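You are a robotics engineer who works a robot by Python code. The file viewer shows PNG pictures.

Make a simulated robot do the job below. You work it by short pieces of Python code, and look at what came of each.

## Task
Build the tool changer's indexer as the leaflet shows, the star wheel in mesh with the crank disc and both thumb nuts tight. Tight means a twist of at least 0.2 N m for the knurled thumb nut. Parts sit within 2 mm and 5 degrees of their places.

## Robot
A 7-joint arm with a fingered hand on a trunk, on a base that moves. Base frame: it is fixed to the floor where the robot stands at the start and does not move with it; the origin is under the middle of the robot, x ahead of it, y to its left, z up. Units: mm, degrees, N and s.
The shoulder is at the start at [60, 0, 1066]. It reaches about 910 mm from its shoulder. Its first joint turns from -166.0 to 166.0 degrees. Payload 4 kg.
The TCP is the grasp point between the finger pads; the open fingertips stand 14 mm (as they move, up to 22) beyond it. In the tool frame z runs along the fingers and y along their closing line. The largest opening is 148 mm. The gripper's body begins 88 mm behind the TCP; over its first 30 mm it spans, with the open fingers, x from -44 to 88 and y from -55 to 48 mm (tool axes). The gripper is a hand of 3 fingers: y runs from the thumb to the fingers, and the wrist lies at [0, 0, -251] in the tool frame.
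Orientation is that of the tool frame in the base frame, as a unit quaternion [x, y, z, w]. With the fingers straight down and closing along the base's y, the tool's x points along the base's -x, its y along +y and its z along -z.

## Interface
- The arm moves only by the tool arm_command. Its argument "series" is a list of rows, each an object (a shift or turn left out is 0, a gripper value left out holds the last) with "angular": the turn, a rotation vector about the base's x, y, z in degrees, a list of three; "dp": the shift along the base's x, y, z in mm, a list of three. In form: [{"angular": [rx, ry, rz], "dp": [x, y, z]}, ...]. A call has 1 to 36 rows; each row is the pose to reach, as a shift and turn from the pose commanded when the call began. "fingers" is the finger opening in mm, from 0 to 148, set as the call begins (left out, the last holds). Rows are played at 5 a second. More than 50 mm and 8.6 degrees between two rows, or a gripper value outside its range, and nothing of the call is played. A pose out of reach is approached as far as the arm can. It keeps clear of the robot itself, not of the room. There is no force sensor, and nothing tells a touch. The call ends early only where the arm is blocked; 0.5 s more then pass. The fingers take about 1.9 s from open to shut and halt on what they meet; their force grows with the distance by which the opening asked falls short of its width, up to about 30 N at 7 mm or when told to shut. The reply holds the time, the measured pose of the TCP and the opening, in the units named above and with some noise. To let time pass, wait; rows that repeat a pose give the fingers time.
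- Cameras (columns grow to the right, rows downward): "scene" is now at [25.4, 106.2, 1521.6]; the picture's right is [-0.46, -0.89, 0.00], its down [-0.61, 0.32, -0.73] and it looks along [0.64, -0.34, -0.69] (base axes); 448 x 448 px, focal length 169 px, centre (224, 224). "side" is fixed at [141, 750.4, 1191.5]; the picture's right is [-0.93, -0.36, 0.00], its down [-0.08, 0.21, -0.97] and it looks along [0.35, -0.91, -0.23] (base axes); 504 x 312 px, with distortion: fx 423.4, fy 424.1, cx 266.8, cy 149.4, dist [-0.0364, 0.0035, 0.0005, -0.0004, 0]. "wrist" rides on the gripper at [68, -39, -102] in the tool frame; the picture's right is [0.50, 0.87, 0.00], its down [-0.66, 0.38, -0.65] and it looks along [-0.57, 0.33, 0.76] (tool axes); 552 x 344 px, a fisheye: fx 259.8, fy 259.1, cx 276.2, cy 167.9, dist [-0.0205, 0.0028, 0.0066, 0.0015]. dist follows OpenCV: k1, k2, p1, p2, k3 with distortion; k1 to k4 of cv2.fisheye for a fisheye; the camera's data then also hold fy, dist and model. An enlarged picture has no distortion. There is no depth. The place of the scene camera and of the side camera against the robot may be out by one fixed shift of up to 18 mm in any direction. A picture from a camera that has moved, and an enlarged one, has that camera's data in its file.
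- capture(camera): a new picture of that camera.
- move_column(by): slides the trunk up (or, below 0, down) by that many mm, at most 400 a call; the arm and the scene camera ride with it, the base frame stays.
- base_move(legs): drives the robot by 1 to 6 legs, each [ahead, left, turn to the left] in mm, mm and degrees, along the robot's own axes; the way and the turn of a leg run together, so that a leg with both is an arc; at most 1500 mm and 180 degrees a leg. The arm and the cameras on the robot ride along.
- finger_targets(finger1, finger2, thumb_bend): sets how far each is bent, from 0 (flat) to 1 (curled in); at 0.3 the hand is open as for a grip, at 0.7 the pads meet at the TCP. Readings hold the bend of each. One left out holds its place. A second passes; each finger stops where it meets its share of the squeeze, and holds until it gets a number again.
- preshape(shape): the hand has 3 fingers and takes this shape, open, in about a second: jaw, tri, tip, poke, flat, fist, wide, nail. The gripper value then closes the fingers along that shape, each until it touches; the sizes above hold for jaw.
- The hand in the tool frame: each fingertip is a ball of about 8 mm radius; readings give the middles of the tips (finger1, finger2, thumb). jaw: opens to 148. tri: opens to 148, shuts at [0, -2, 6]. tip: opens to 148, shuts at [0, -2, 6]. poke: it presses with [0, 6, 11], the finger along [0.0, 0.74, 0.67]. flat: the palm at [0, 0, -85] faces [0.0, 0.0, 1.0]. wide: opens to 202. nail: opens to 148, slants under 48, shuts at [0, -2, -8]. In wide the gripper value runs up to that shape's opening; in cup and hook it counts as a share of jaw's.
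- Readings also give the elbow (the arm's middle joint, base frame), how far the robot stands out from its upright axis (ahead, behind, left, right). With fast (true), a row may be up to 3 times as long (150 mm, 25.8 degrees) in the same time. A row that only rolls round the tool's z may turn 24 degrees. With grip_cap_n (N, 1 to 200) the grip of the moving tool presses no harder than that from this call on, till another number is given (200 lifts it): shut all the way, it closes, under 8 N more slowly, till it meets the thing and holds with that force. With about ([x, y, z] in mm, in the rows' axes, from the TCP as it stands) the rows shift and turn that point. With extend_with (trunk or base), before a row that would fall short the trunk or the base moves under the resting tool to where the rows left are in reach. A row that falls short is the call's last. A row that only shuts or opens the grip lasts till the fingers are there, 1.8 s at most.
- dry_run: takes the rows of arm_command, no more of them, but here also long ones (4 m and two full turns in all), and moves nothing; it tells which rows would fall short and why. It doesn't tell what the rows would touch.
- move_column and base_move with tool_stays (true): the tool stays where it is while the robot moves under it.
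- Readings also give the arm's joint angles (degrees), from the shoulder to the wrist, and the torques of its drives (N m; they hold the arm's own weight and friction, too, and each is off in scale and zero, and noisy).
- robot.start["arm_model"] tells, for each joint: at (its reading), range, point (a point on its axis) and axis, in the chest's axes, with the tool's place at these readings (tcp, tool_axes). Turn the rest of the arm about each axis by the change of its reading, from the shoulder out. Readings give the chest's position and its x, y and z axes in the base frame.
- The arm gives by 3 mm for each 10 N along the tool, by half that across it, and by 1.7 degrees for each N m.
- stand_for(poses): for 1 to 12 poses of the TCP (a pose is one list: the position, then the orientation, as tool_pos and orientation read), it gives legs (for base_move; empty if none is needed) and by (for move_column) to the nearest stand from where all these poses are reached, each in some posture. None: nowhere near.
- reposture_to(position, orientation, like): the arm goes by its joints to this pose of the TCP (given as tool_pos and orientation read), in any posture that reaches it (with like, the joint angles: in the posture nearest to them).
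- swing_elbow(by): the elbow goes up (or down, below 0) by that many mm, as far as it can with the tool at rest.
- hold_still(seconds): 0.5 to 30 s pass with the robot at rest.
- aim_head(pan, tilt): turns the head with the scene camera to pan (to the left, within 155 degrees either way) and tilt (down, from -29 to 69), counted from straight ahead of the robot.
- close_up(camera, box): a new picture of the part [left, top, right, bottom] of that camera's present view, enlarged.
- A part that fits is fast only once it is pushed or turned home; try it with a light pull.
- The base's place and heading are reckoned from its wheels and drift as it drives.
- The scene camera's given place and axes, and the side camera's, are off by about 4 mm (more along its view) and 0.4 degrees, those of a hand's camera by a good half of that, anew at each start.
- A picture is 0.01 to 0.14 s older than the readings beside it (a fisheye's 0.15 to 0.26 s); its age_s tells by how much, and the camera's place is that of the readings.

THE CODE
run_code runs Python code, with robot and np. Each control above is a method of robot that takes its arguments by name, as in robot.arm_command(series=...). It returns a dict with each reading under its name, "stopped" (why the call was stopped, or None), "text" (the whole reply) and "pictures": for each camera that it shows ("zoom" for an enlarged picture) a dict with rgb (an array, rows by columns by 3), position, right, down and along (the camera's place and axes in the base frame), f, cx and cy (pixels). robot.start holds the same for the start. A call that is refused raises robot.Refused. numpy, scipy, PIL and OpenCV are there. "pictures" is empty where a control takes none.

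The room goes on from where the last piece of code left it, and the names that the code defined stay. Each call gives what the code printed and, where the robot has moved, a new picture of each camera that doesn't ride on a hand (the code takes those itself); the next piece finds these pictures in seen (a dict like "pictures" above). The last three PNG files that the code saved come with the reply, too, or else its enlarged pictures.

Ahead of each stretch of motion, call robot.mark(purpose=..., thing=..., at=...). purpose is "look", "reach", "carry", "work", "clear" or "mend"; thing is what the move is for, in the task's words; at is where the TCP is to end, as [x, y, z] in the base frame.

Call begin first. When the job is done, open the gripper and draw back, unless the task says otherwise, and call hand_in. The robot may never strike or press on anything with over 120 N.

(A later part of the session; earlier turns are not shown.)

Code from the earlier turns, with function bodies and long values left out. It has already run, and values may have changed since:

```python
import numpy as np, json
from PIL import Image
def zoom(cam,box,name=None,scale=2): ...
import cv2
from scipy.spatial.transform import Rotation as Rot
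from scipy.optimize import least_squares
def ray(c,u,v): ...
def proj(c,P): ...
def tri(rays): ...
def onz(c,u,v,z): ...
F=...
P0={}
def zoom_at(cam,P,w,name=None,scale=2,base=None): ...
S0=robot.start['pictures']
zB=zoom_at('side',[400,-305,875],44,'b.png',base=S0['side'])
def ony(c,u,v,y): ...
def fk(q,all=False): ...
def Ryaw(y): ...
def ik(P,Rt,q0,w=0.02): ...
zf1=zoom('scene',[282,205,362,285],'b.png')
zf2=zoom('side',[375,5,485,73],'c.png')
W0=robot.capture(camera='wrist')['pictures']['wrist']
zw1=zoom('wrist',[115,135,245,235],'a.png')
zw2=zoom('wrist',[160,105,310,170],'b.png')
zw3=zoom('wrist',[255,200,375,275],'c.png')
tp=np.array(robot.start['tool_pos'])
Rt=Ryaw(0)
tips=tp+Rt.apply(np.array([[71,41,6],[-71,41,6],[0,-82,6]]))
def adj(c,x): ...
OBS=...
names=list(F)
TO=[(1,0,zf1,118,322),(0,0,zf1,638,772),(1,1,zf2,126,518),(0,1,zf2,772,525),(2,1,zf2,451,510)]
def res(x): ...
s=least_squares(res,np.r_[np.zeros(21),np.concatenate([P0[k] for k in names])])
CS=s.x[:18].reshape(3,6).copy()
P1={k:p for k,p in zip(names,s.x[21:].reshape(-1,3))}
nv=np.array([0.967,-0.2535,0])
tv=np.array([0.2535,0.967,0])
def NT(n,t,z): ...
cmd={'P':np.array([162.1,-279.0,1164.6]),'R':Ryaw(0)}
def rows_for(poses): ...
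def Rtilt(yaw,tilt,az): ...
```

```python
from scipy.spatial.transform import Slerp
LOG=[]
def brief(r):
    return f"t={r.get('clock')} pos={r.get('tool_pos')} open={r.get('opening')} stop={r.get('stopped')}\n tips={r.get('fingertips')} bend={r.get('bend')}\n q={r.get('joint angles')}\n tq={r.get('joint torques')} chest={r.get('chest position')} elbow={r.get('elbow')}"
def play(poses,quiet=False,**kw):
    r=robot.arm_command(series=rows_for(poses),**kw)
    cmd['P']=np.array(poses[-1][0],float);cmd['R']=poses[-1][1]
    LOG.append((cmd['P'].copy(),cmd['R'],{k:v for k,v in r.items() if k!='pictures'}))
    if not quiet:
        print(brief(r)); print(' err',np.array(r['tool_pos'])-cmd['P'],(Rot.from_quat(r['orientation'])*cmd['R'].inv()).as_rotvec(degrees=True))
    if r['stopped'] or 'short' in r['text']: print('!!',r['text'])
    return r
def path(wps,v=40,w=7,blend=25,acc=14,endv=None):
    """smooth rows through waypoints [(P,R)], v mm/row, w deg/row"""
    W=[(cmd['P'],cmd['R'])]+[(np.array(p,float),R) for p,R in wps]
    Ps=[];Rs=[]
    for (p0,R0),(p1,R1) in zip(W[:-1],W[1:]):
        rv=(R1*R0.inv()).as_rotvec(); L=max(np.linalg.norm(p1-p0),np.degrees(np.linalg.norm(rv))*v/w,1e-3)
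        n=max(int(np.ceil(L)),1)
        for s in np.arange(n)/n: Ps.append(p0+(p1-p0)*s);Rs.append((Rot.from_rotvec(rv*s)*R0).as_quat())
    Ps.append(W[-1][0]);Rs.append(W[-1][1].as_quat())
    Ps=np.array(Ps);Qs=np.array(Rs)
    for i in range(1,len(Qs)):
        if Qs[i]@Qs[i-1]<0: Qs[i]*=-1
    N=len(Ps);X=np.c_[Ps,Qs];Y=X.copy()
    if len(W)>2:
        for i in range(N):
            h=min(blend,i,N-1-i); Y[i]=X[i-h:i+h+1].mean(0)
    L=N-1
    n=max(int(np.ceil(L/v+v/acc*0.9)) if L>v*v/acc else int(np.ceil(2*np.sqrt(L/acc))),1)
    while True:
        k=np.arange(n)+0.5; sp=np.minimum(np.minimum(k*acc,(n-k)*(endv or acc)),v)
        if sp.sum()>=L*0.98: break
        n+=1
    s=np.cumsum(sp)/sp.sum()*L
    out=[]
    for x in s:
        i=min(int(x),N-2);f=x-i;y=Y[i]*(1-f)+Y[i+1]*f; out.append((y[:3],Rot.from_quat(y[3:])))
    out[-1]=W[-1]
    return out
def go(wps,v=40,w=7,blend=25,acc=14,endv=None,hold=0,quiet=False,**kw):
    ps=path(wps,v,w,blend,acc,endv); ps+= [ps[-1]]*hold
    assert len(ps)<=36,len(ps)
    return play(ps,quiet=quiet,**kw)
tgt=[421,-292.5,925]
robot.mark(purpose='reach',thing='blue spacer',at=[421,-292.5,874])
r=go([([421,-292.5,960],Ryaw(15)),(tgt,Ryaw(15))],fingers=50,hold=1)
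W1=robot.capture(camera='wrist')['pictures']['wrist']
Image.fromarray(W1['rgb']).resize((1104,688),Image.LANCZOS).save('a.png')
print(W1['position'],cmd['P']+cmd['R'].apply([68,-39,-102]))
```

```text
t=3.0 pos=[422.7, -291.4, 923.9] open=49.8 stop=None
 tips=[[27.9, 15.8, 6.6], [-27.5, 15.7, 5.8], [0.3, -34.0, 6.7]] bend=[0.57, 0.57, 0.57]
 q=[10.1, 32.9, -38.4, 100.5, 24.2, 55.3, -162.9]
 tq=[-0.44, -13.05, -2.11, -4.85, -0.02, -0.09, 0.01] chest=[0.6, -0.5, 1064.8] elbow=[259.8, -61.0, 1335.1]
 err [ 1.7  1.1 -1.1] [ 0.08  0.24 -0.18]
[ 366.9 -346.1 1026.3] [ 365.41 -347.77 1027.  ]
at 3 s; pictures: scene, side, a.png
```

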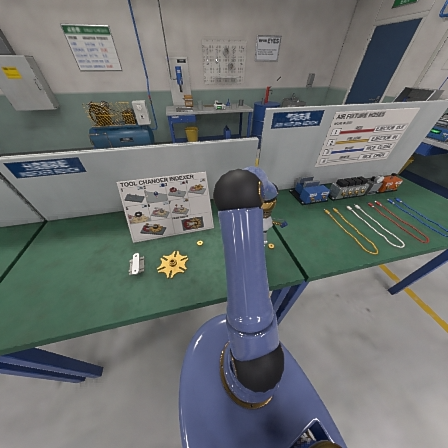

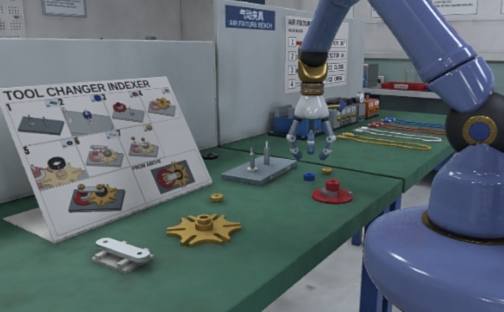

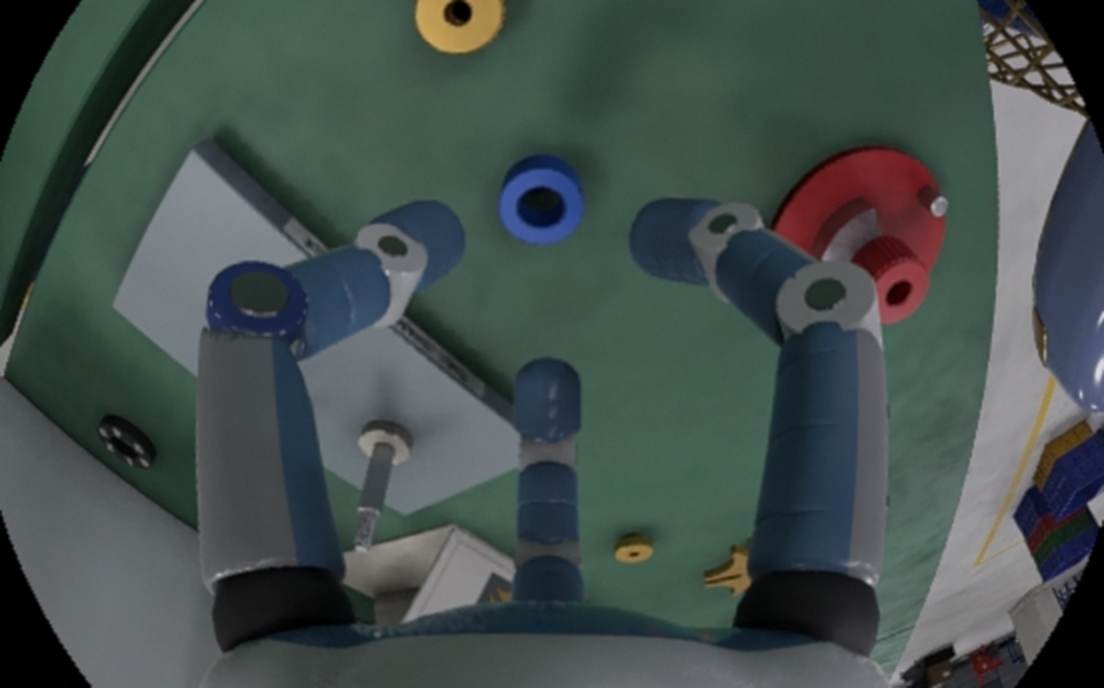

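```python
from scipy.ndimage import map_coordinates, gaussian_filter
def wz(P,w,name=None,cam='wrist',base=None,scale=2):
    if base is None: base=robot.capture(camera=cam)['pictures'][cam]
    u,v=proj(base,P)[0]; H,W=base['rgb'].shape[:2]
    h=w if cam!='side' else w*H/W
    l=min(max(u-w/2,0),W-w); t=min(max(v-h/2,0),H-h)
    return zoom(cam,[l,t,l+w,t+h],name,scale)
def circ(C,r,a0=0,a1=360,n=48,R=None):
    a=np.radians(np.linspace(a0,a1,n,endpoint=(a1-a0)<360))
    P=np.c_[r*np.cos(a),r*np.sin(a),0*a]; T=np.c_[-np.sin(a),np.cos(a),0*a]
    if R is not None: P=R.apply(P);T=R.apply(T)
    return P+np.array(C),T
def seg(a,b,n=10,m=0.1):
    a=np.array(a,float);b=np.array(b,float);s=np.linspace(m,1-m,n)[:,None]
    return a+(b-a)*s,np.tile((b-a)/np.linalg.norm(b-a),(n,1))
def azi(c,C): d=np.array(c['position'])-np.array(C); return np.degrees(np.arctan2(d[1],d[0]))
def sil(c,C,r,z0,z1,n=8,sides=(1,-1)):
    d=np.array(c['position'])[:2]-np.array(C)[:2]; a=np.arctan2(d[1],d[0]); b=np.arccos(r/np.linalg.norm(d))
    o=[]
    for s in sides:
        x,y=C[0]+r*np.cos(a+s*b),C[1]+r*np.sin(a+s*b); o.append(seg([x,y,z0],[x,y,z1],n,0))
    return cat(*o)
def cat(*e): return np.vstack([x[0] for x in e]),np.vstack([x[1] for x in e])
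def edges(c,P,T,k):
    if '_g' not in c: c['_g']=gaussian_filter(np.sqrt(c['rgb'].astype(float)),(1,1,0))
    G=c['_g']; p=proj(c,P); t=proj(c,P+0.05*T)-p; t/=np.linalg.norm(t,axis=1)[:,None]; nn=np.c_[-t[:,1],t[:,0]]
    s=np.arange(-k-1,k+1.01,0.25); prof=0
    for dt in(-1.5,0,1.5):
        X=p[:,None,:]+nn[:,None,:]*s[None,:,None]+dt*t[:,None,:]-0.5
        prof=prof+np.stack([map_coordinates(G[...,i],[X[...,1],X[...,0]],order=1,mode='nearest') for i in range(3)],-1)/3
    g=np.linalg.norm(prof[:,8:]-prof[:,:-8],axis=-1); ss=s[4:-4]
    i=(g*np.exp(-0.5*(ss/(1.5*k))**2)).argmax(1); gm=g[np.arange(len(p)),i]
    H,W=G.shape[:2]; ok=(i>0)&(i<len(ss)-1)&(gm>0.15)&(p[:,0]>3)&(p[:,0]<W-3)&(p[:,1]>3)&(p[:,1]<H-3)
    return p+nn*ss[i][:,None],nn,ok
def fit(model,x0,ks=(10,5,3,2),prior=None,verbose=True):
    """model(x)-> list of (cam,P,T)"""
    x=np.array(x0,float)
    for k in ks:
        E=[edges(c,P,T,k) for c,P,T in model(x)]
        def f(y):
            r=[(((proj(c,P)-e)*nn).sum(1))[ok] for (c,P,T),(e,nn,ok) in zip(model(y),E)]
            r.append(0.01*(y-x0))
            if prior: r.append(np.array(prior(y)))
            return np.concatenate(r)
        s=least_squares(f,x,loss='cauchy',f_scale=max(k/5,0.5)); x=s.x
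    if verbose: print('fit',x,'med res px',np.round(np.median(np.abs(s.fun)),2),'n',len(s.fun))
    return x
def draw(c,P,name=None,scale=2,col=(255,0,255),ret=False):
    im=cv2.resize(np.ascontiguousarray(c['rgb']),None,fx=scale,fy=scale,interpolation=cv2.INTER_CUBIC)
    if P is not None:
      for u,v in proj(c,P)*scale:
        if abs(u)<1e4 and abs(v)<1e4: cv2.circle(im,(int((u-.5)*16),int((v-.5)*16)),20,col,-1,cv2.LINE_AA,4)
    if name: Image.fromarray(im).save(name)
    return im
def sheet(ims,name,cols=2):
    h=max(i.shape[0] for i in ims);w=max(i.shape[1] for i in ims);rows=-(-len(ims)//cols)
    o=np.zeros((rows*h,cols*w,3),np.uint8)
    for k,i in enumerate(ims): o[k//cols*h:k//cols*h+i.shape[0],k%cols*w:k%cols*w+i.shape[1]]=i
    Image.fromarray(o).save(name)
V1={k:wz(P1[k],w,base=W1) for k,w in[('spacer',90),('nut1',90),('crank',110),('A',90),('nut2',60),('dial',70),('pBL',60),('pFR',60),('pBR',60)]}
sheet([draw(V1[k],P1[k],scale=1) for k in V1],'a.png',3)
V1['tips']=zoom('wrist',[176,60,376,260],'b.png')
V1['side']=wz([421,-292,900],84,'c.png',cam='side')
r1=r
```

```text
at 3 s; pictures: a.png, b.png, c.png
```

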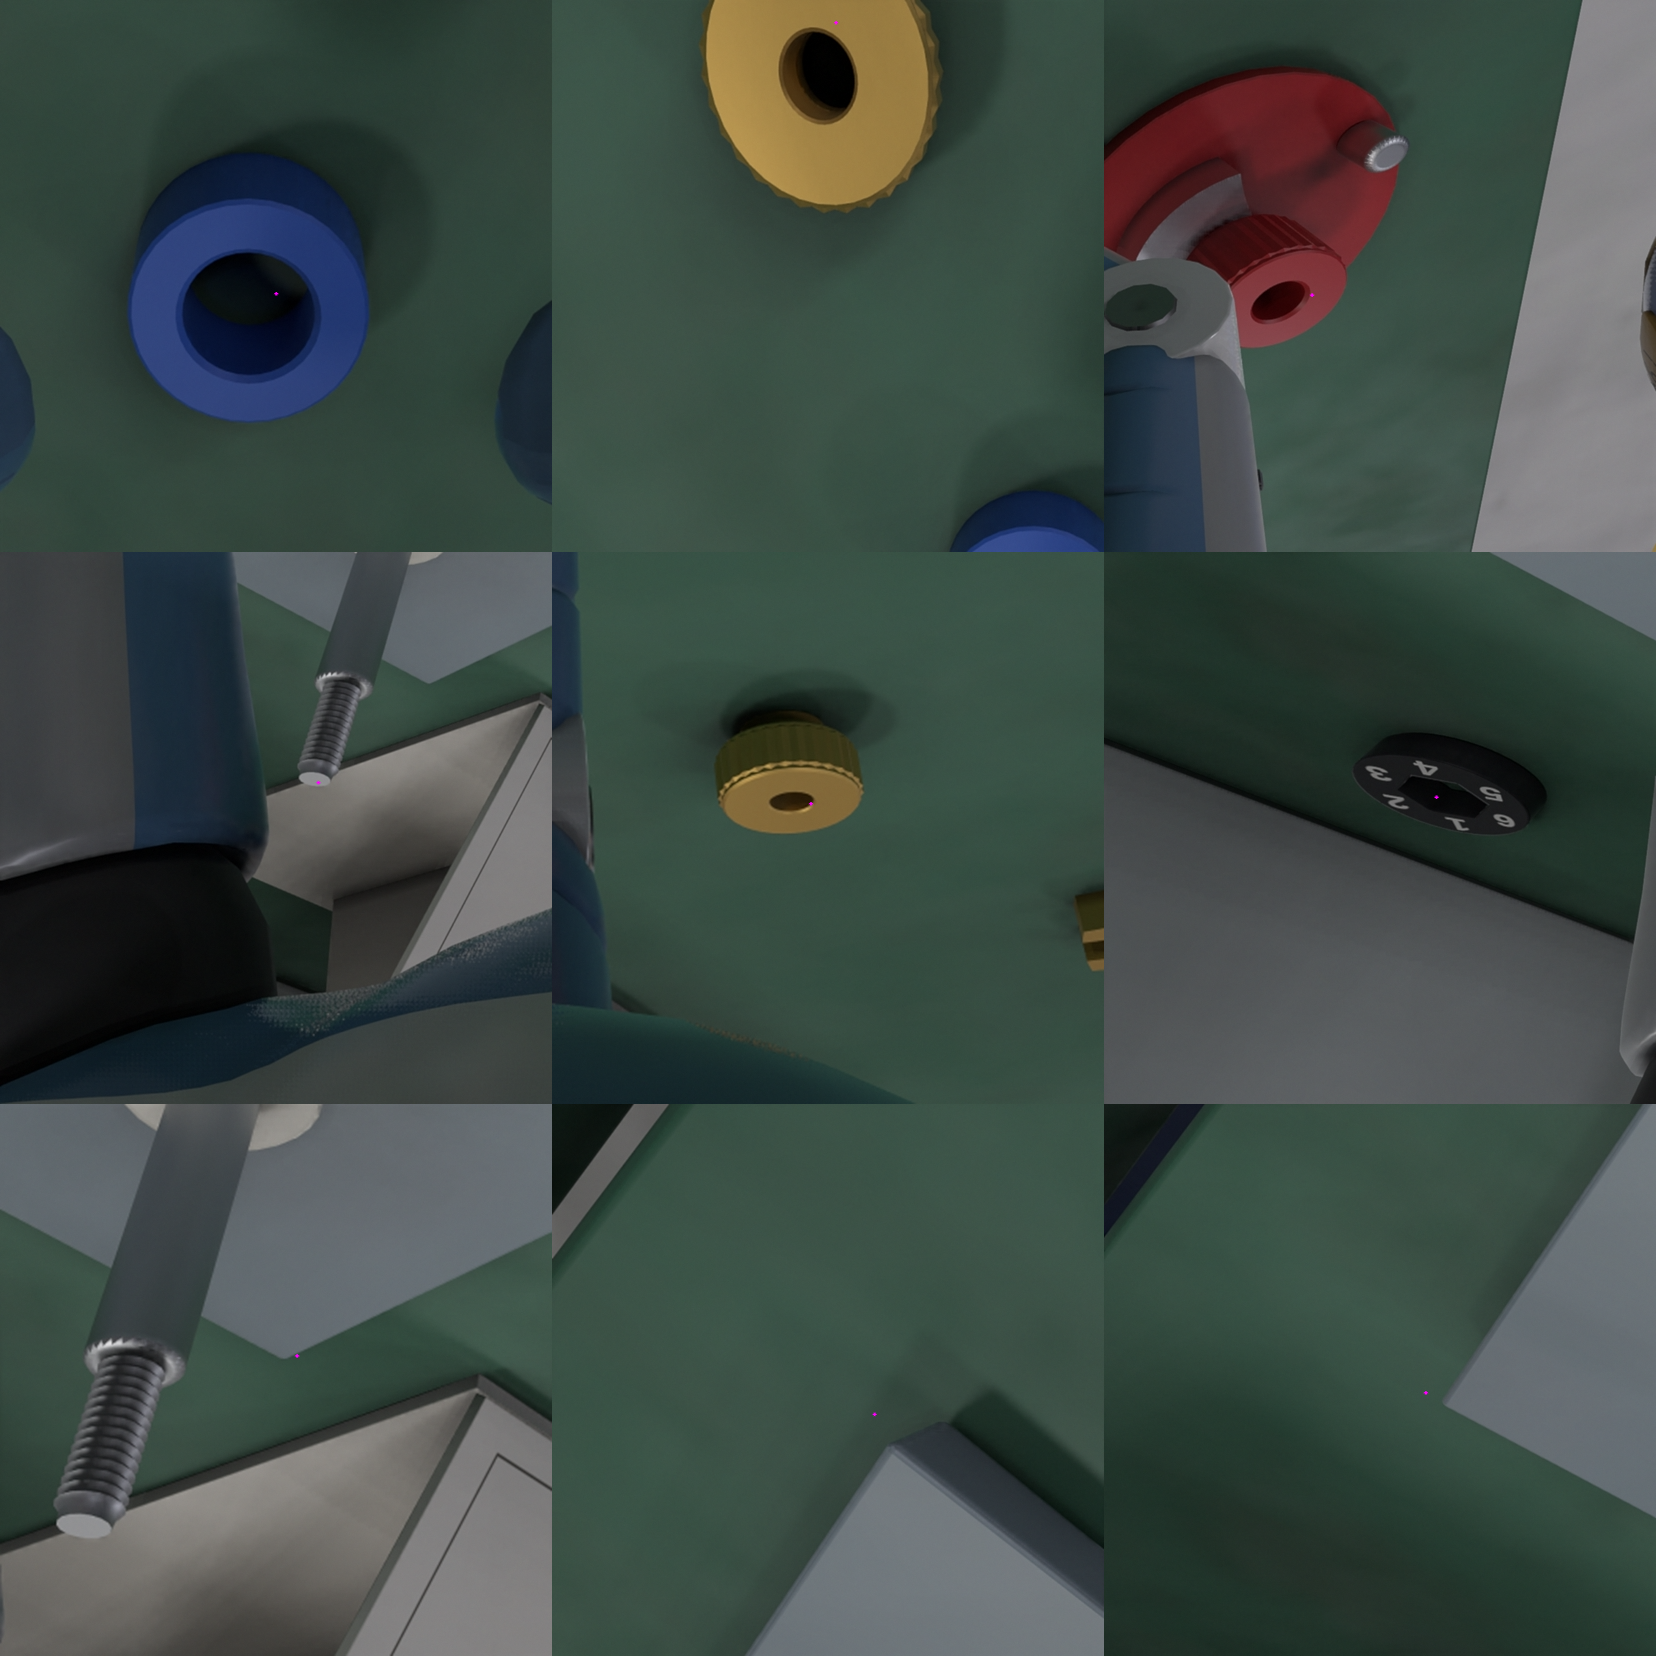

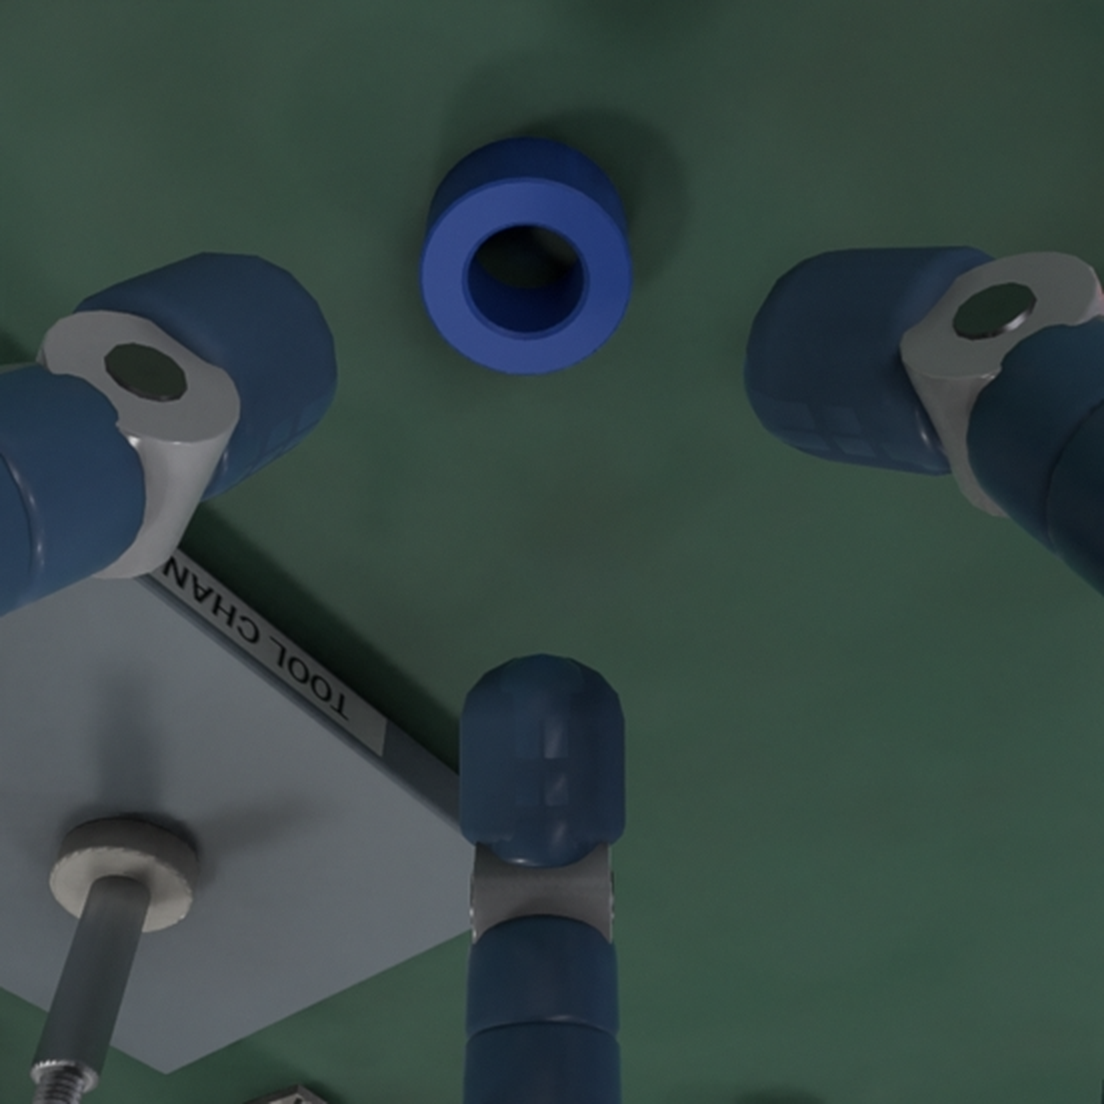

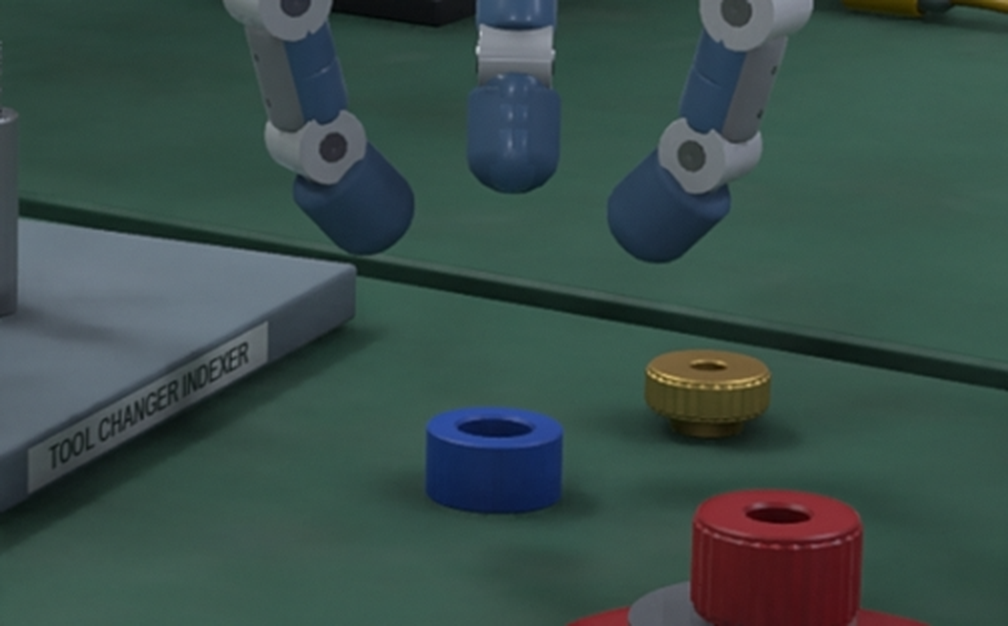

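```python
def adjw(c,x):
    """mount error in the camera's own axes"""
    B=np.array([c['right'],c['down'],c['along']]).T
    U,_,Vt=np.linalg.svd(B);B=U@Vt
    o=dict(c); o['position']=np.array(c['position'])+B@x[:3]
    B2=B@Rot.from_rotvec(np.radians(x[3:6])).as_matrix()
    o['right'],o['down'],o['along']=B2.T
    return o
OB=[(k,ci,(0 if ci==2 else None),c,u/2,v/2,0.3) for k,ci,c,u,v in OBS]
OB+=[(k,2,1,V1[t],u,v,0.2) for k,t,u,v in[('spacer','spacer',248.5,316),('nut1','nut1',266,76),('crank','crank',175,301),('pin','crank',282,153),('A','pBL',84,421),('pBL','pBL',285,254),('nut2','nut2',240,249),('dial','dial',339,245),('pFR','pFR',336,341),('pBR','pBR',340,301)]]
def tipsw(r): return np.array(r['tool_pos'])+Rot.from_quat(r['orientation']).apply(np.array(r['fingertips']))
t1=tipsw(r1)
TB=[(tips[t],ci,None,c,u/2,v/2,1.5) for t,ci,c,u,v in TO]
TB+=[(t1[1],1,None,V1['side'],366/2,205/2,1.2),(t1[0],1,None,V1['side'],656/2,214/2,1.2),(t1[2],1,None,V1['side'],513/2,148/2,1.2)]
TB+=[(t1[1],2,1,V1['tips'],542/2,730/2,1.0),(t1[2],2,1,V1['tips'],245/2,345/2,1.5),(t1[0],2,1,V1['tips'],838/2,340/2,1.5)]
def bundle(nview):
    def cam(x,ci,vi,c):
        cs=x[:18].reshape(3,6); sh=x[18:21]; pv=x[21:21+6*nview].reshape(-1,6)
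        if ci==2: return adj(adjw(c,cs[2]),pv[vi])
        return adj(c,cs[ci]+np.r_[sh,0,0,0])
    def res(x):
        cs=x[:18].reshape(3,6); sh=x[18:21]; pv=x[21:21+6*nview].reshape(-1,6); P=x[21+6*nview:].reshape(-1,3); r=[]
        r+=list((cs[:2,:3]/3).ravel())+list((cs[:2,3:]/0.3).ravel())+list(cs[2,:3]/1.7)+list(cs[2,3:]/0.2)+list(sh/15)
        r+=list((pv[:,:3]/0.4).ravel())+list((pv[:,3:]/0.1).ravel())
        for k,ci,vi,c,u,v,sg in OB:
            o,d=ray(cam(x,ci,vi,c),u,v); r+=list(np.cross(P[names.index(k)]-o,d)/sg)
        for p,ci,vi,c,u,v,sg in TB:
            o,d=ray(cam(x,ci,vi,c),u,v); r+=list(np.cross(p-o,d)/sg)
        g=lambda k:P[names.index(k)][2]
        r+=[(g(a)-g(b))/0.2 for a,b in[('A','B'),('pBL','pFL'),('pBL','pFR'),('pBL','pBR'),('nut1','nut2'),('h1','h2')]]
        return np.array(r)
    s=least_squares(res,np.r_[np.zeros(21+6*nview),np.concatenate([P1[k] for k in names])])
    x=s.x; CS=x[:18].reshape(3,6).copy(); CS[:2,:3]+=x[18:21]
    print(s.cost,'\n',CS,'\n',x[21:21+6*nview].reshape(-1,6))
    return CS,{k:p for k,p in zip(names,x[21+6*nview:].reshape(-1,3))},s
CS,P2,s=bundle(2)
for k in names: print(k,P2[k])
print(np.linalg.norm(P2['A']-P2['B']),np.linalg.norm(P2['h1']-P2['h2']))
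n0=18+3+12
print(np.round(np.linalg.norm(s.fun[n0:-6].reshape(-1,3),axis=1),1))
print(proj(V1['tips'],t1)*2,proj(adjw(V1['tips'],CS[2]),t1)*2)
B=np.array([W1['right'],W1['down'],W1['along']]); print(np.round(Rot.from_quat(r1['orientation']).inv().apply(B),4).tolist(), Rot.from_quat(r1['orientation']).inv().apply(W1['position']-r1['tool_pos']))
B=np.array([W0['right'],W0['down'],W0['along']]); print(np.round(Ryaw(0).inv().apply(B),4).tolist(), Ryaw(0).inv().apply(W0['position']-robot.start['tool_pos']))
```

```text
43.695142095759415 
 [[  5.34 -14.74  -9.12   0.04   0.02   0.11]
 [  2.52  -5.65 -10.3    0.06   0.08   0.1 ]
 [  0.13  -0.66  -2.44   0.32   0.15   0.05]] 
 [[ 0.12  0.17 -0.13 -0.    0.08  0.04]
 [-0.16 -0.27  0.21 -0.01  0.   -0.03]]
A [ 574.21 -261.27  930.99]
B [ 563.9  -340.58  930.98]
pBL [ 640.67 -208.21  863.75]
pFL [ 522.81 -192.49  863.63]
pFR [ 494.23 -413.28  863.67]
pBR [ 611.94 -428.53  863.75]
dial [ 781.65 -402.06  858.72]
spacer [ 425.04 -292.61  863.45]
nut1 [ 392.98 -359.32  863.06]
crank [ 337.98 -180.26  886.74]
pin [ 298.45 -184.27  865.06]
star [520.09  96.44 876.91]
h1 [629.15 236.77 870.03]
h2 [550.   249.45 870.04]
nut2 [572.99 -55.19 863.05]
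79.97910421099624 80.16127454902883
[0.6 0.7 0.4 0.5 2.3 0.7 2.  0.3 0.6 0.8 0.9 0.4 1.3 1.  0.6 0.1 0.5 0.3
 0.3 0.1 0.9 1.  0.9 0.6 0.7 0.2 0.2 0.2 0.4 0.5 0.5 0.8 1.6 0.6 2.7 0.2
 0.7 0.3 0.7 0.7 0.5 0.4 0.4 0.6 0.2 0.7 0.6 1.2 0.5 1.  0.4 0.4 2.  1.2
 1.6 0.9 0.6 2.6 2.8 1.3 1.9 1.  2.2]
[[830.64 349.43]
 [546.21 702.87]
 [242.12 339.87]] [[819.86 368.21]
 [541.95 713.77]
 [243.38 359.17]]
[[0.4991, 0.8666, 0.0014], [-0.6546, 0.3781, -0.6547], [-0.5678, 0.3259, 0.7559]] [  68.31  -38.35 -102.24]
[[0.5002, 0.8659, 0.0008], [-0.6539, 0.3784, -0.6552], [-0.5676, 0.3272, 0.7555]] [  67.1  -38.8 -101.5]
at 3 s; pictures: none, as the robot has not moved
```

```python
def bundle(nview,Pinit):
    def cam(x,ci,vi,c):
        cs=x[:18].reshape(3,6); sh=x[18:21]; pv=x[21:21+6*nview].reshape(-1,6)
        if ci==2: return adj(adjw(c,cs[2]),pv[vi])
        return adj(adjw(c,cs[ci]),np.r_[sh,0,0,0])
    def res(x):
        cs=x[:18].reshape(3,6); sh=x[18:21]; pv=x[21:21+6*nview].reshape(-1,6); P=x[21+6*nview:].reshape(-1,3); r=[]
        r+=list((cs[:2,:3]/[3,3,8]).ravel())+list((cs[:2,3:]/0.3).ravel())+list(cs[2,:3]/[1.7,1.7,4])+list(cs[2,3:]/0.2)+list(sh/15)
        r+=list((pv[:,:3]/0.4).ravel())+list((pv[:,3:]/0.1).ravel())
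        for k,ci,vi,c,u,v,sg in OB:
            o,d=ray(cam(x,ci,vi,c),u,v); r+=list(np.cross(P[names.index(k)]-o,d)/(sg*(2.5 if k[0]=='p' and k!='pin' else 1)))
        for p,ci,vi,c,u,v,sg in TB:
            o,d=ray(cam(x,ci,vi,c),u,v); r+=list(np.cross(p-o,d)/sg)
        g=lambda k:P[names.index(k)][2]
        r+=[(g(a)-g(b))/0.2 for a,b in[('A','B'),('pBL','pFL'),('pBL','pFR'),('pBL','pBR'),('nut1','nut2'),('h1','h2')]]
        return np.array(r)
    s=least_squares(res,np.r_[np.zeros(21+6*nview),np.concatenate([Pinit[k] for k in names])])
    x=s.x; CS=x[:18].reshape(3,6).copy()
    print(s.cost,'\n',CS,x[18:21],'\n',x[21:21+6*nview].reshape(-1,6))
    return CS,x[18:21].copy(),{k:p for k,p in zip(names,x[21+6*nview:].reshape(-1,3))},s
CS,SH,P2,s=bundle(2,P2)
for k in names: print(k,P2[k])
print(np.linalg.norm(P2['A']-P2['B']),np.linalg.norm(P2['h1']-P2['h2']))
def cw(c): return adjw(c,CS[2])
def cside(c): return adj(adjw(c,CS[1]),np.r_[SH,0,0,0])
def cscene(c): return adj(adjw(c,CS[0]),np.r_[SH,0,0,0])
c1=cw(V1['spacer']);c2=cside(zB)
def m(x):
    C=x[:3];r,h=x[3:5];a1=azi(c1,C);a2=azi(c2,C)
    return [(c1,*cat(circ(C-[0,0,.4],r,a1+80,a1+280),circ(C-[0,0,h-.4],r,a1-70,a1+70))),(c2,*cat(sil(c2,C,r,C[2]-h+1,C[2]-1),circ(C-[0,0,.4],r-.2,a2+110,a2+250),circ(C-[0,0,h-.3],r,a2-70,a2+70)))]
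x=fit(m,[*P2['spacer'],15,14.6])
sheet([draw(c,P) for c,P,T in m(x)],'a.png')
```

```text
29.326045714460125 
 [[ 1.5  -1.79  0.42 -0.05 -0.08 -0.06]
 [-0.28  1.92 -7.18 -0.1  -0.1  -0.06]
 [ 0.02 -0.78 -2.86  0.3   0.15  0.04]] [  4.59 -12.35  -9.54] 
 [[ 0.02  0.14 -0.17  0.    0.07  0.05]
 [-0.02 -0.18  0.16 -0.01  0.01 -0.03]]
A [ 574.31 -261.38  931.16]
B [ 563.96 -340.7   931.13]
pBL [ 640.85 -208.27  863.84]
pFL [ 522.81 -192.5   863.82]
pFR [ 494.27 -413.47  863.82]
pBR [ 612.06 -428.77  863.84]
dial [ 781.82 -402.25  858.85]
spacer [ 425.08 -292.76  863.49]
nut1 [ 392.99 -359.52  863.14]
crank [ 337.92 -180.31  886.81]
pin [ 298.38 -184.33  865.1 ]
star [520.06  96.59 877.13]
h1 [629.12 236.98 870.32]
h2 [549.94 249.67 870.32]
nut2 [573.08 -55.17 863.17]
79.99766433644794 80.19313896093789
fit [ 425.01 -292.48  864.19   14.79   16.25] med res px 0.25 n 212
at 3 s; pictures: none, as the robot has not moved
```

```python
for (c,P,T),n in zip(m(x),['a.png','b.png']): draw(c,P,n)
```

```text
at 3 s; pictures: a.png, b.png
```

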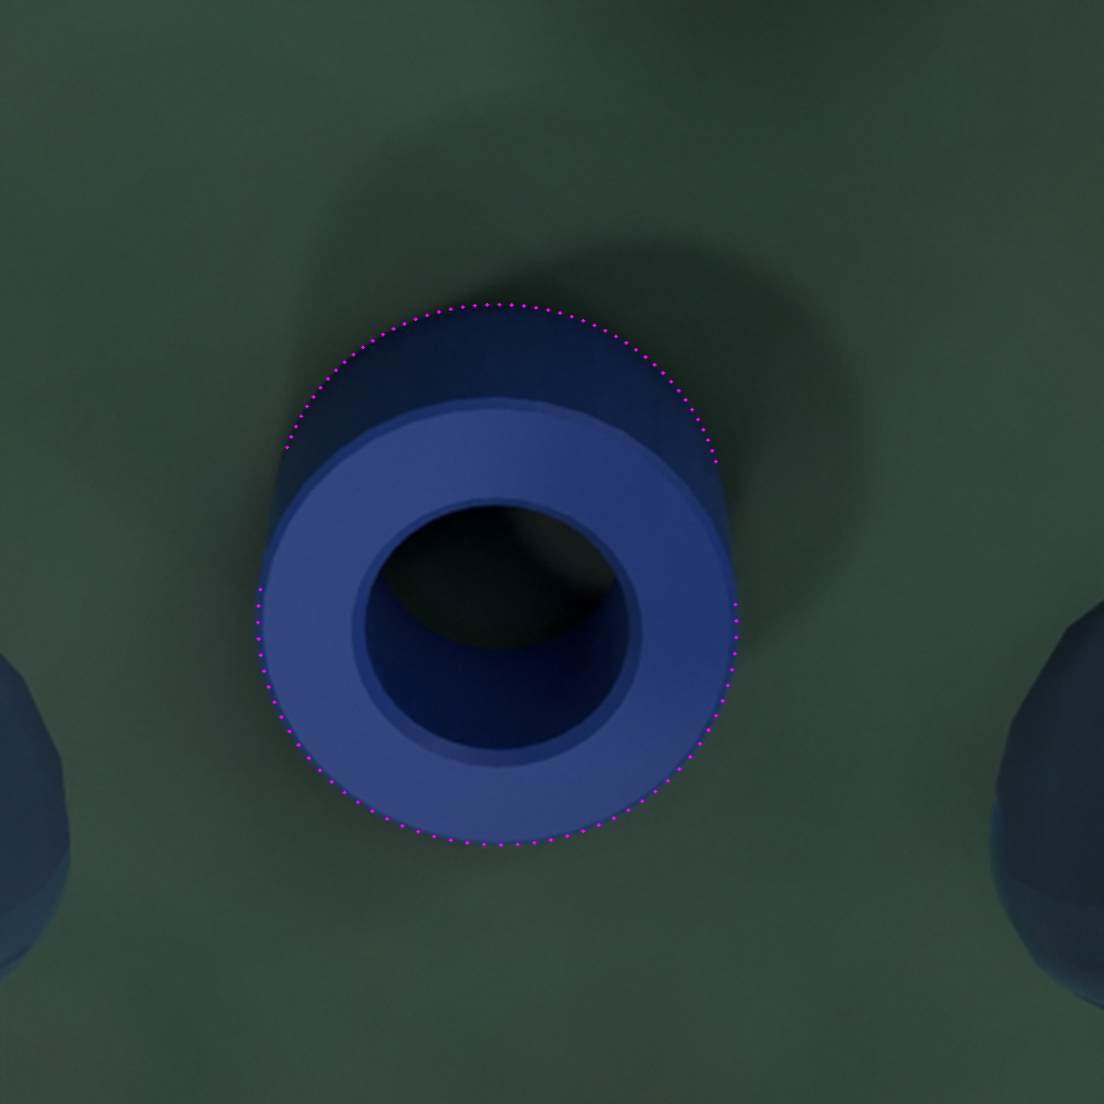

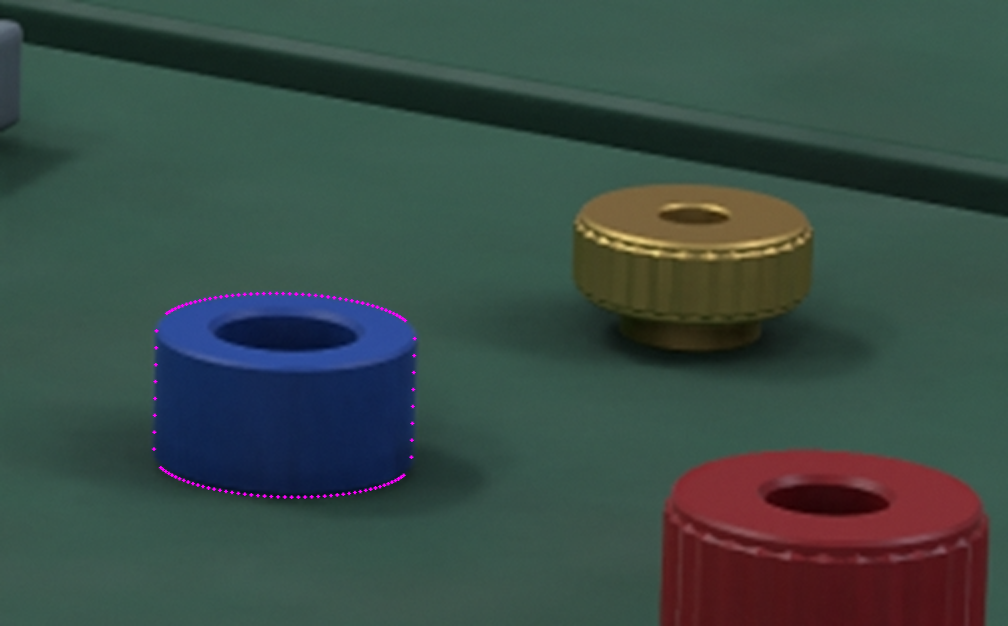

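```python
ZT=848.4
OFF=np.array([1.3,1.2,-0.7])   # measured minus commanded
def camtool(c):
    """tool pose from the hand camera's given place"""
    B=np.array([c['right'],c['down'],c['along']]).T
    R=Rot.from_matrix(B@BT.T); return np.array(c['position'])-R.apply(CT),R
BT=Rot.from_matrix(np.array([[0.5,0.8660,0.0],[-0.6545,0.3779,-0.6549],[-0.5672,0.3275,0.7557]]).T).as_matrix(); CT=np.array([67.7,-38.8,-101.9])
def shot(name='a.png'):
    c=robot.capture(camera='wrist')['pictures']['wrist']
    if name: Image.fromarray(c['rgb']).resize((1104,688),Image.LANCZOS).save(name)
    p,R=camtool(c); print('camtool',p,'-cmd',p-cmd['P'],(R*cmd['R'].inv()).as_rotvec(degrees=True))
    return c
g=np.array([425.0,-292.3,ZT+10.5+6.4])
robot.mark(purpose='reach',thing='blue spacer',at=g.tolist())
r=go([(g-OFF+[0,0,20],Ryaw(15)),(g-OFF,Ryaw(15))],v=20,acc=7,hold=0)
Wa=shot(None)
r=play([(cmd['P'],cmd['R'])],fingers=0,grip_cap_n=15)
W2=shot('a.png'); r2=r
V2={'sp':wz([425,-292,860],110,'b.png',base=W2),'side':wz([425,-284,875],84,'c.png',cam='side')}
```

```text
t=4.5 pos=[424.0, -290.4, 866.0] open=49.8 stop=None
 tips=[[27.9, 15.8, 6.6], [-27.5, 15.7, 5.8], [0.3, -34.0, 6.7]] bend=[0.57, 0.57, 0.57]
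 q=[19.0, 36.4, -26.0, 102.5, 21.1, 46.1, -160.2]
 tq=[-0.27, -14.23, -1.64, -4.44, -0.01, -0.12, 0.01] chest=[0.8, -0.4, 1064.5] elbow=[269.9, -87.3, 1315.6]
 err [0.3 3.1 0. ] [ 0.08  0.24 -0.18]
camtool [ 423.18 -292.53  864.34] -cmd [-0.52  0.97 -1.66] [ 0.04  0.21 -0.21]
t=6.0 pos=[423.9, -290.5, 866.2] open=26.2 stop=None
 tips=[[17.5, 10.7, 5.5], [-17.4, 10.7, 4.6], [0.1, -18.8, 4.9]] bend=[0.63, 0.63, 0.64]
 q=[19.0, 36.4, -26.1, 102.6, 21.1, 46.1, -160.2]
 tq=[-0.31, -13.34, -1.61, -4.63, -0.05, -0.07, 0.05] chest=[0.7, -0.5, 1064.5] elbow=[266.0, -88.6, 1317.7]
 err [0.2 3.  0.2] [ 0.08  0.24 -0.18]
camtool [ 423.06 -292.65  864.57] -cmd [-0.64  0.85 -1.43] [ 0.03  0.16 -0.21]
at 6 s; pictures: scene, side, a.png, b.png, c.png
```

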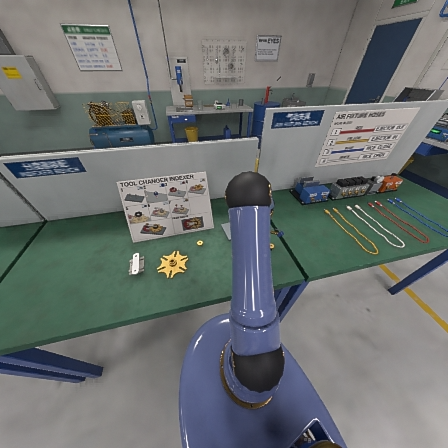

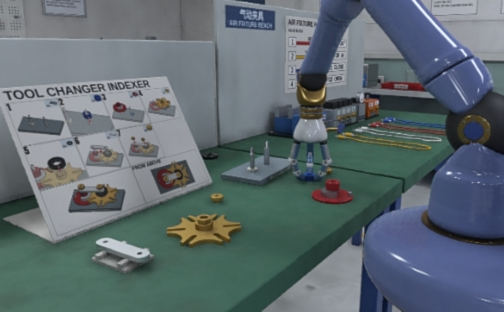

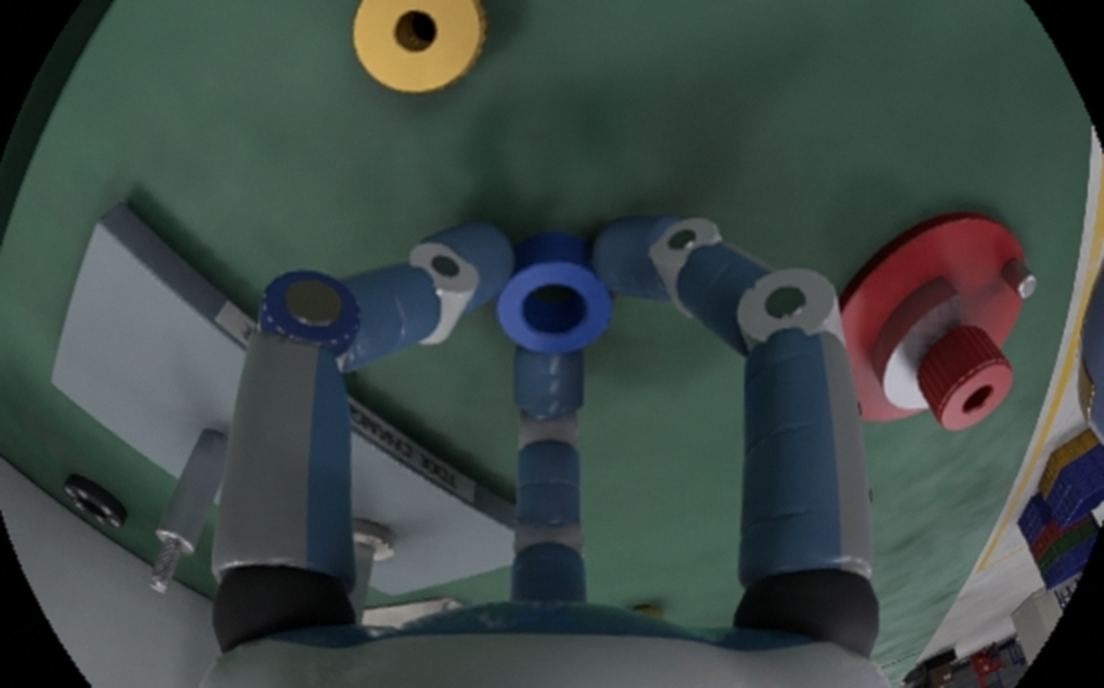

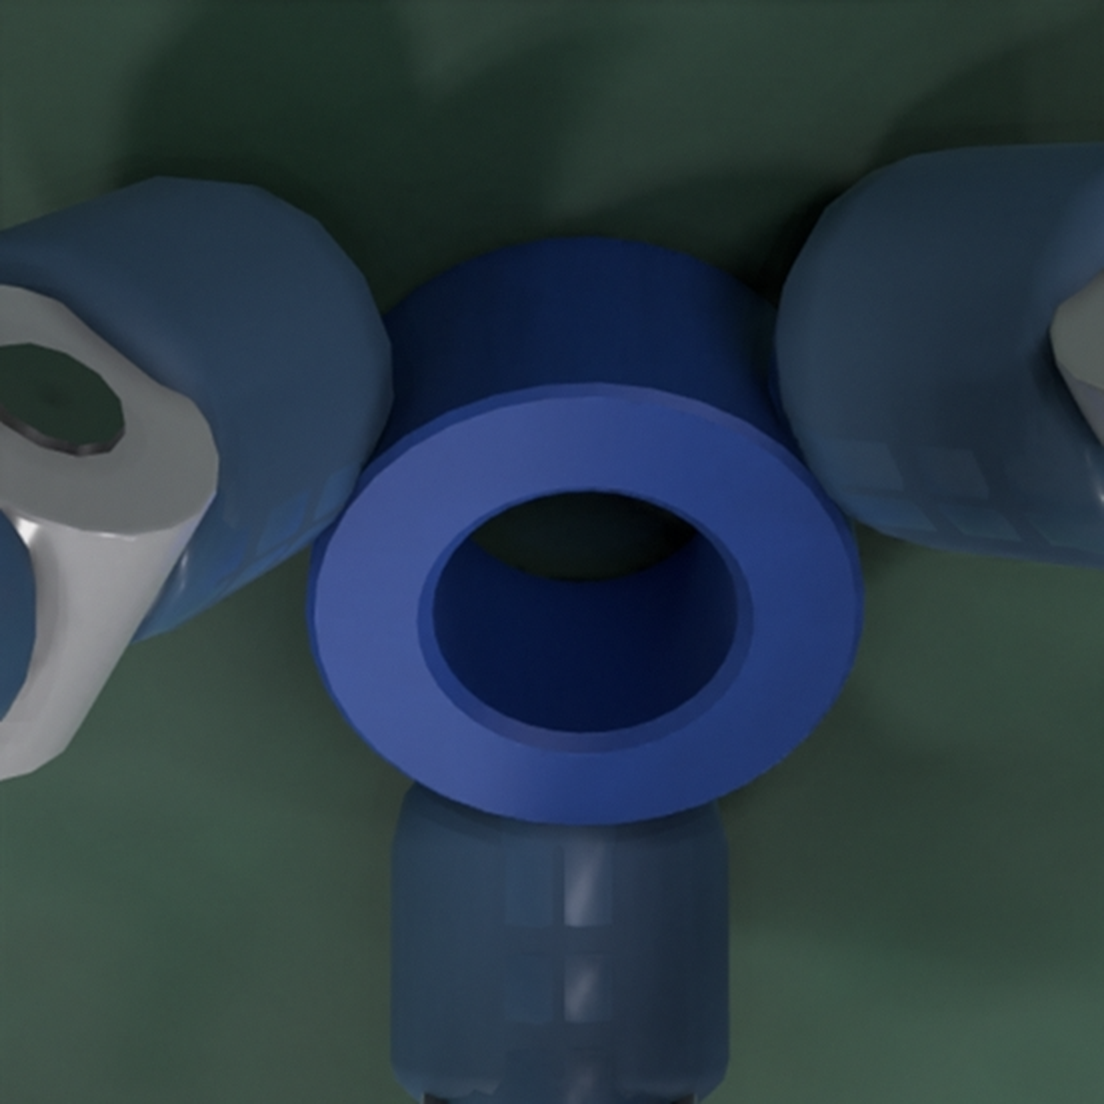

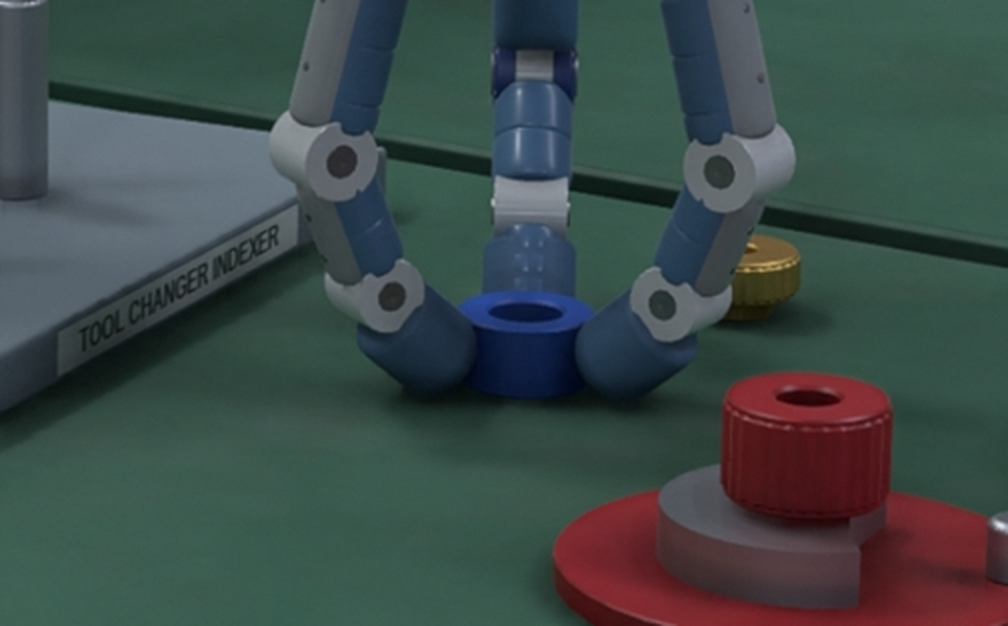

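```python
V2.update({k:wz(P2[k],w,base=W2) for k,w in[('nut1',90),('crank',90),('B',80),('dial',60),('pFR',60),('pBR',60)]})
c1=cw(V2['sp']);c2=cside(V2['side'])
def spm(c,C,r=14.85,h=15.4):
    a=azi(c,C)
    return (c,*cat(circ(C-[0,0,.5],r,a+85,a+275),circ(C-[0,0,h-.5],r,a-35,a+35,16),circ(C-[0,0,.8],8.2,a+100,a+260,30),circ(C,8.9,a-50,a+50,20)))
x=fit(lambda x:[spm(c1,x[:3],14.85,x[3])],[425,-292.5,863.7,15.4],ks=(15,8,4,2))
pt,Rt=camtool(W2); spT=Rt.inv().apply(x[:3]-pt); print('spacer top in tool',spT)
Bt=P2['B']
hov=np.r_[Bt[:2]-Ryaw(15).apply(spT)[:2],Bt[2]+16.5+6]
robot.mark(purpose='carry',thing='blue spacer',at=[*hov[:2].tolist(),881])
OFF=np.array([0.4,1.0,-1.1])
r=go([(cmd['P']+[0,0,85],Ryaw(15)),(hov-OFF+[-15,5,22],Ryaw(15)),(hov-OFF,Ryaw(15))],v=30,acc=9,endv=6,blend=25,hold=1)
W3=shot('a.png'); r3=r
V3={'sp':wz(Bt-[0,0,15],150,'b.png',base=W3),'side':wz(Bt+[0,10,5],70,'c.png',cam='side')}
```

```text
fit [ 423.82 -290.19  862.34   16.27] med res px 0.36 n 116
spacer top in tool [-1.36  2.18  2.23]
t=9.3 pos=[562.5, -343.4, 955.9] open=8.5 stop=None
 tips=[[11.7, 6.3, 6.4], [-10.8, 6.7, 6.4], [0.3, -10.9, 6.0]] bend=[0.68, 0.68, 0.68]
 q=[24.5, 53.3, -23.1, 51.7, 18.7, 78.2, -147.6]
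 tq=[-0.37, -18.16, -1.41, -5.56, -0.09, -0.07, 0.03] chest=[0.7, -0.6, 1064.5] elbow=[317.8, -133.9, 1240.6]
 err [-0.31  0.76  1.17] [ 0.08  0.24 -0.3 ]
camtool [ 562.45 -345.4   954.78] -cmd [-0.35 -1.24  0.05] [-0.01  0.22 -0.2 ]
at 9 s; pictures: scene, side, a.png, b.png, c.png
```

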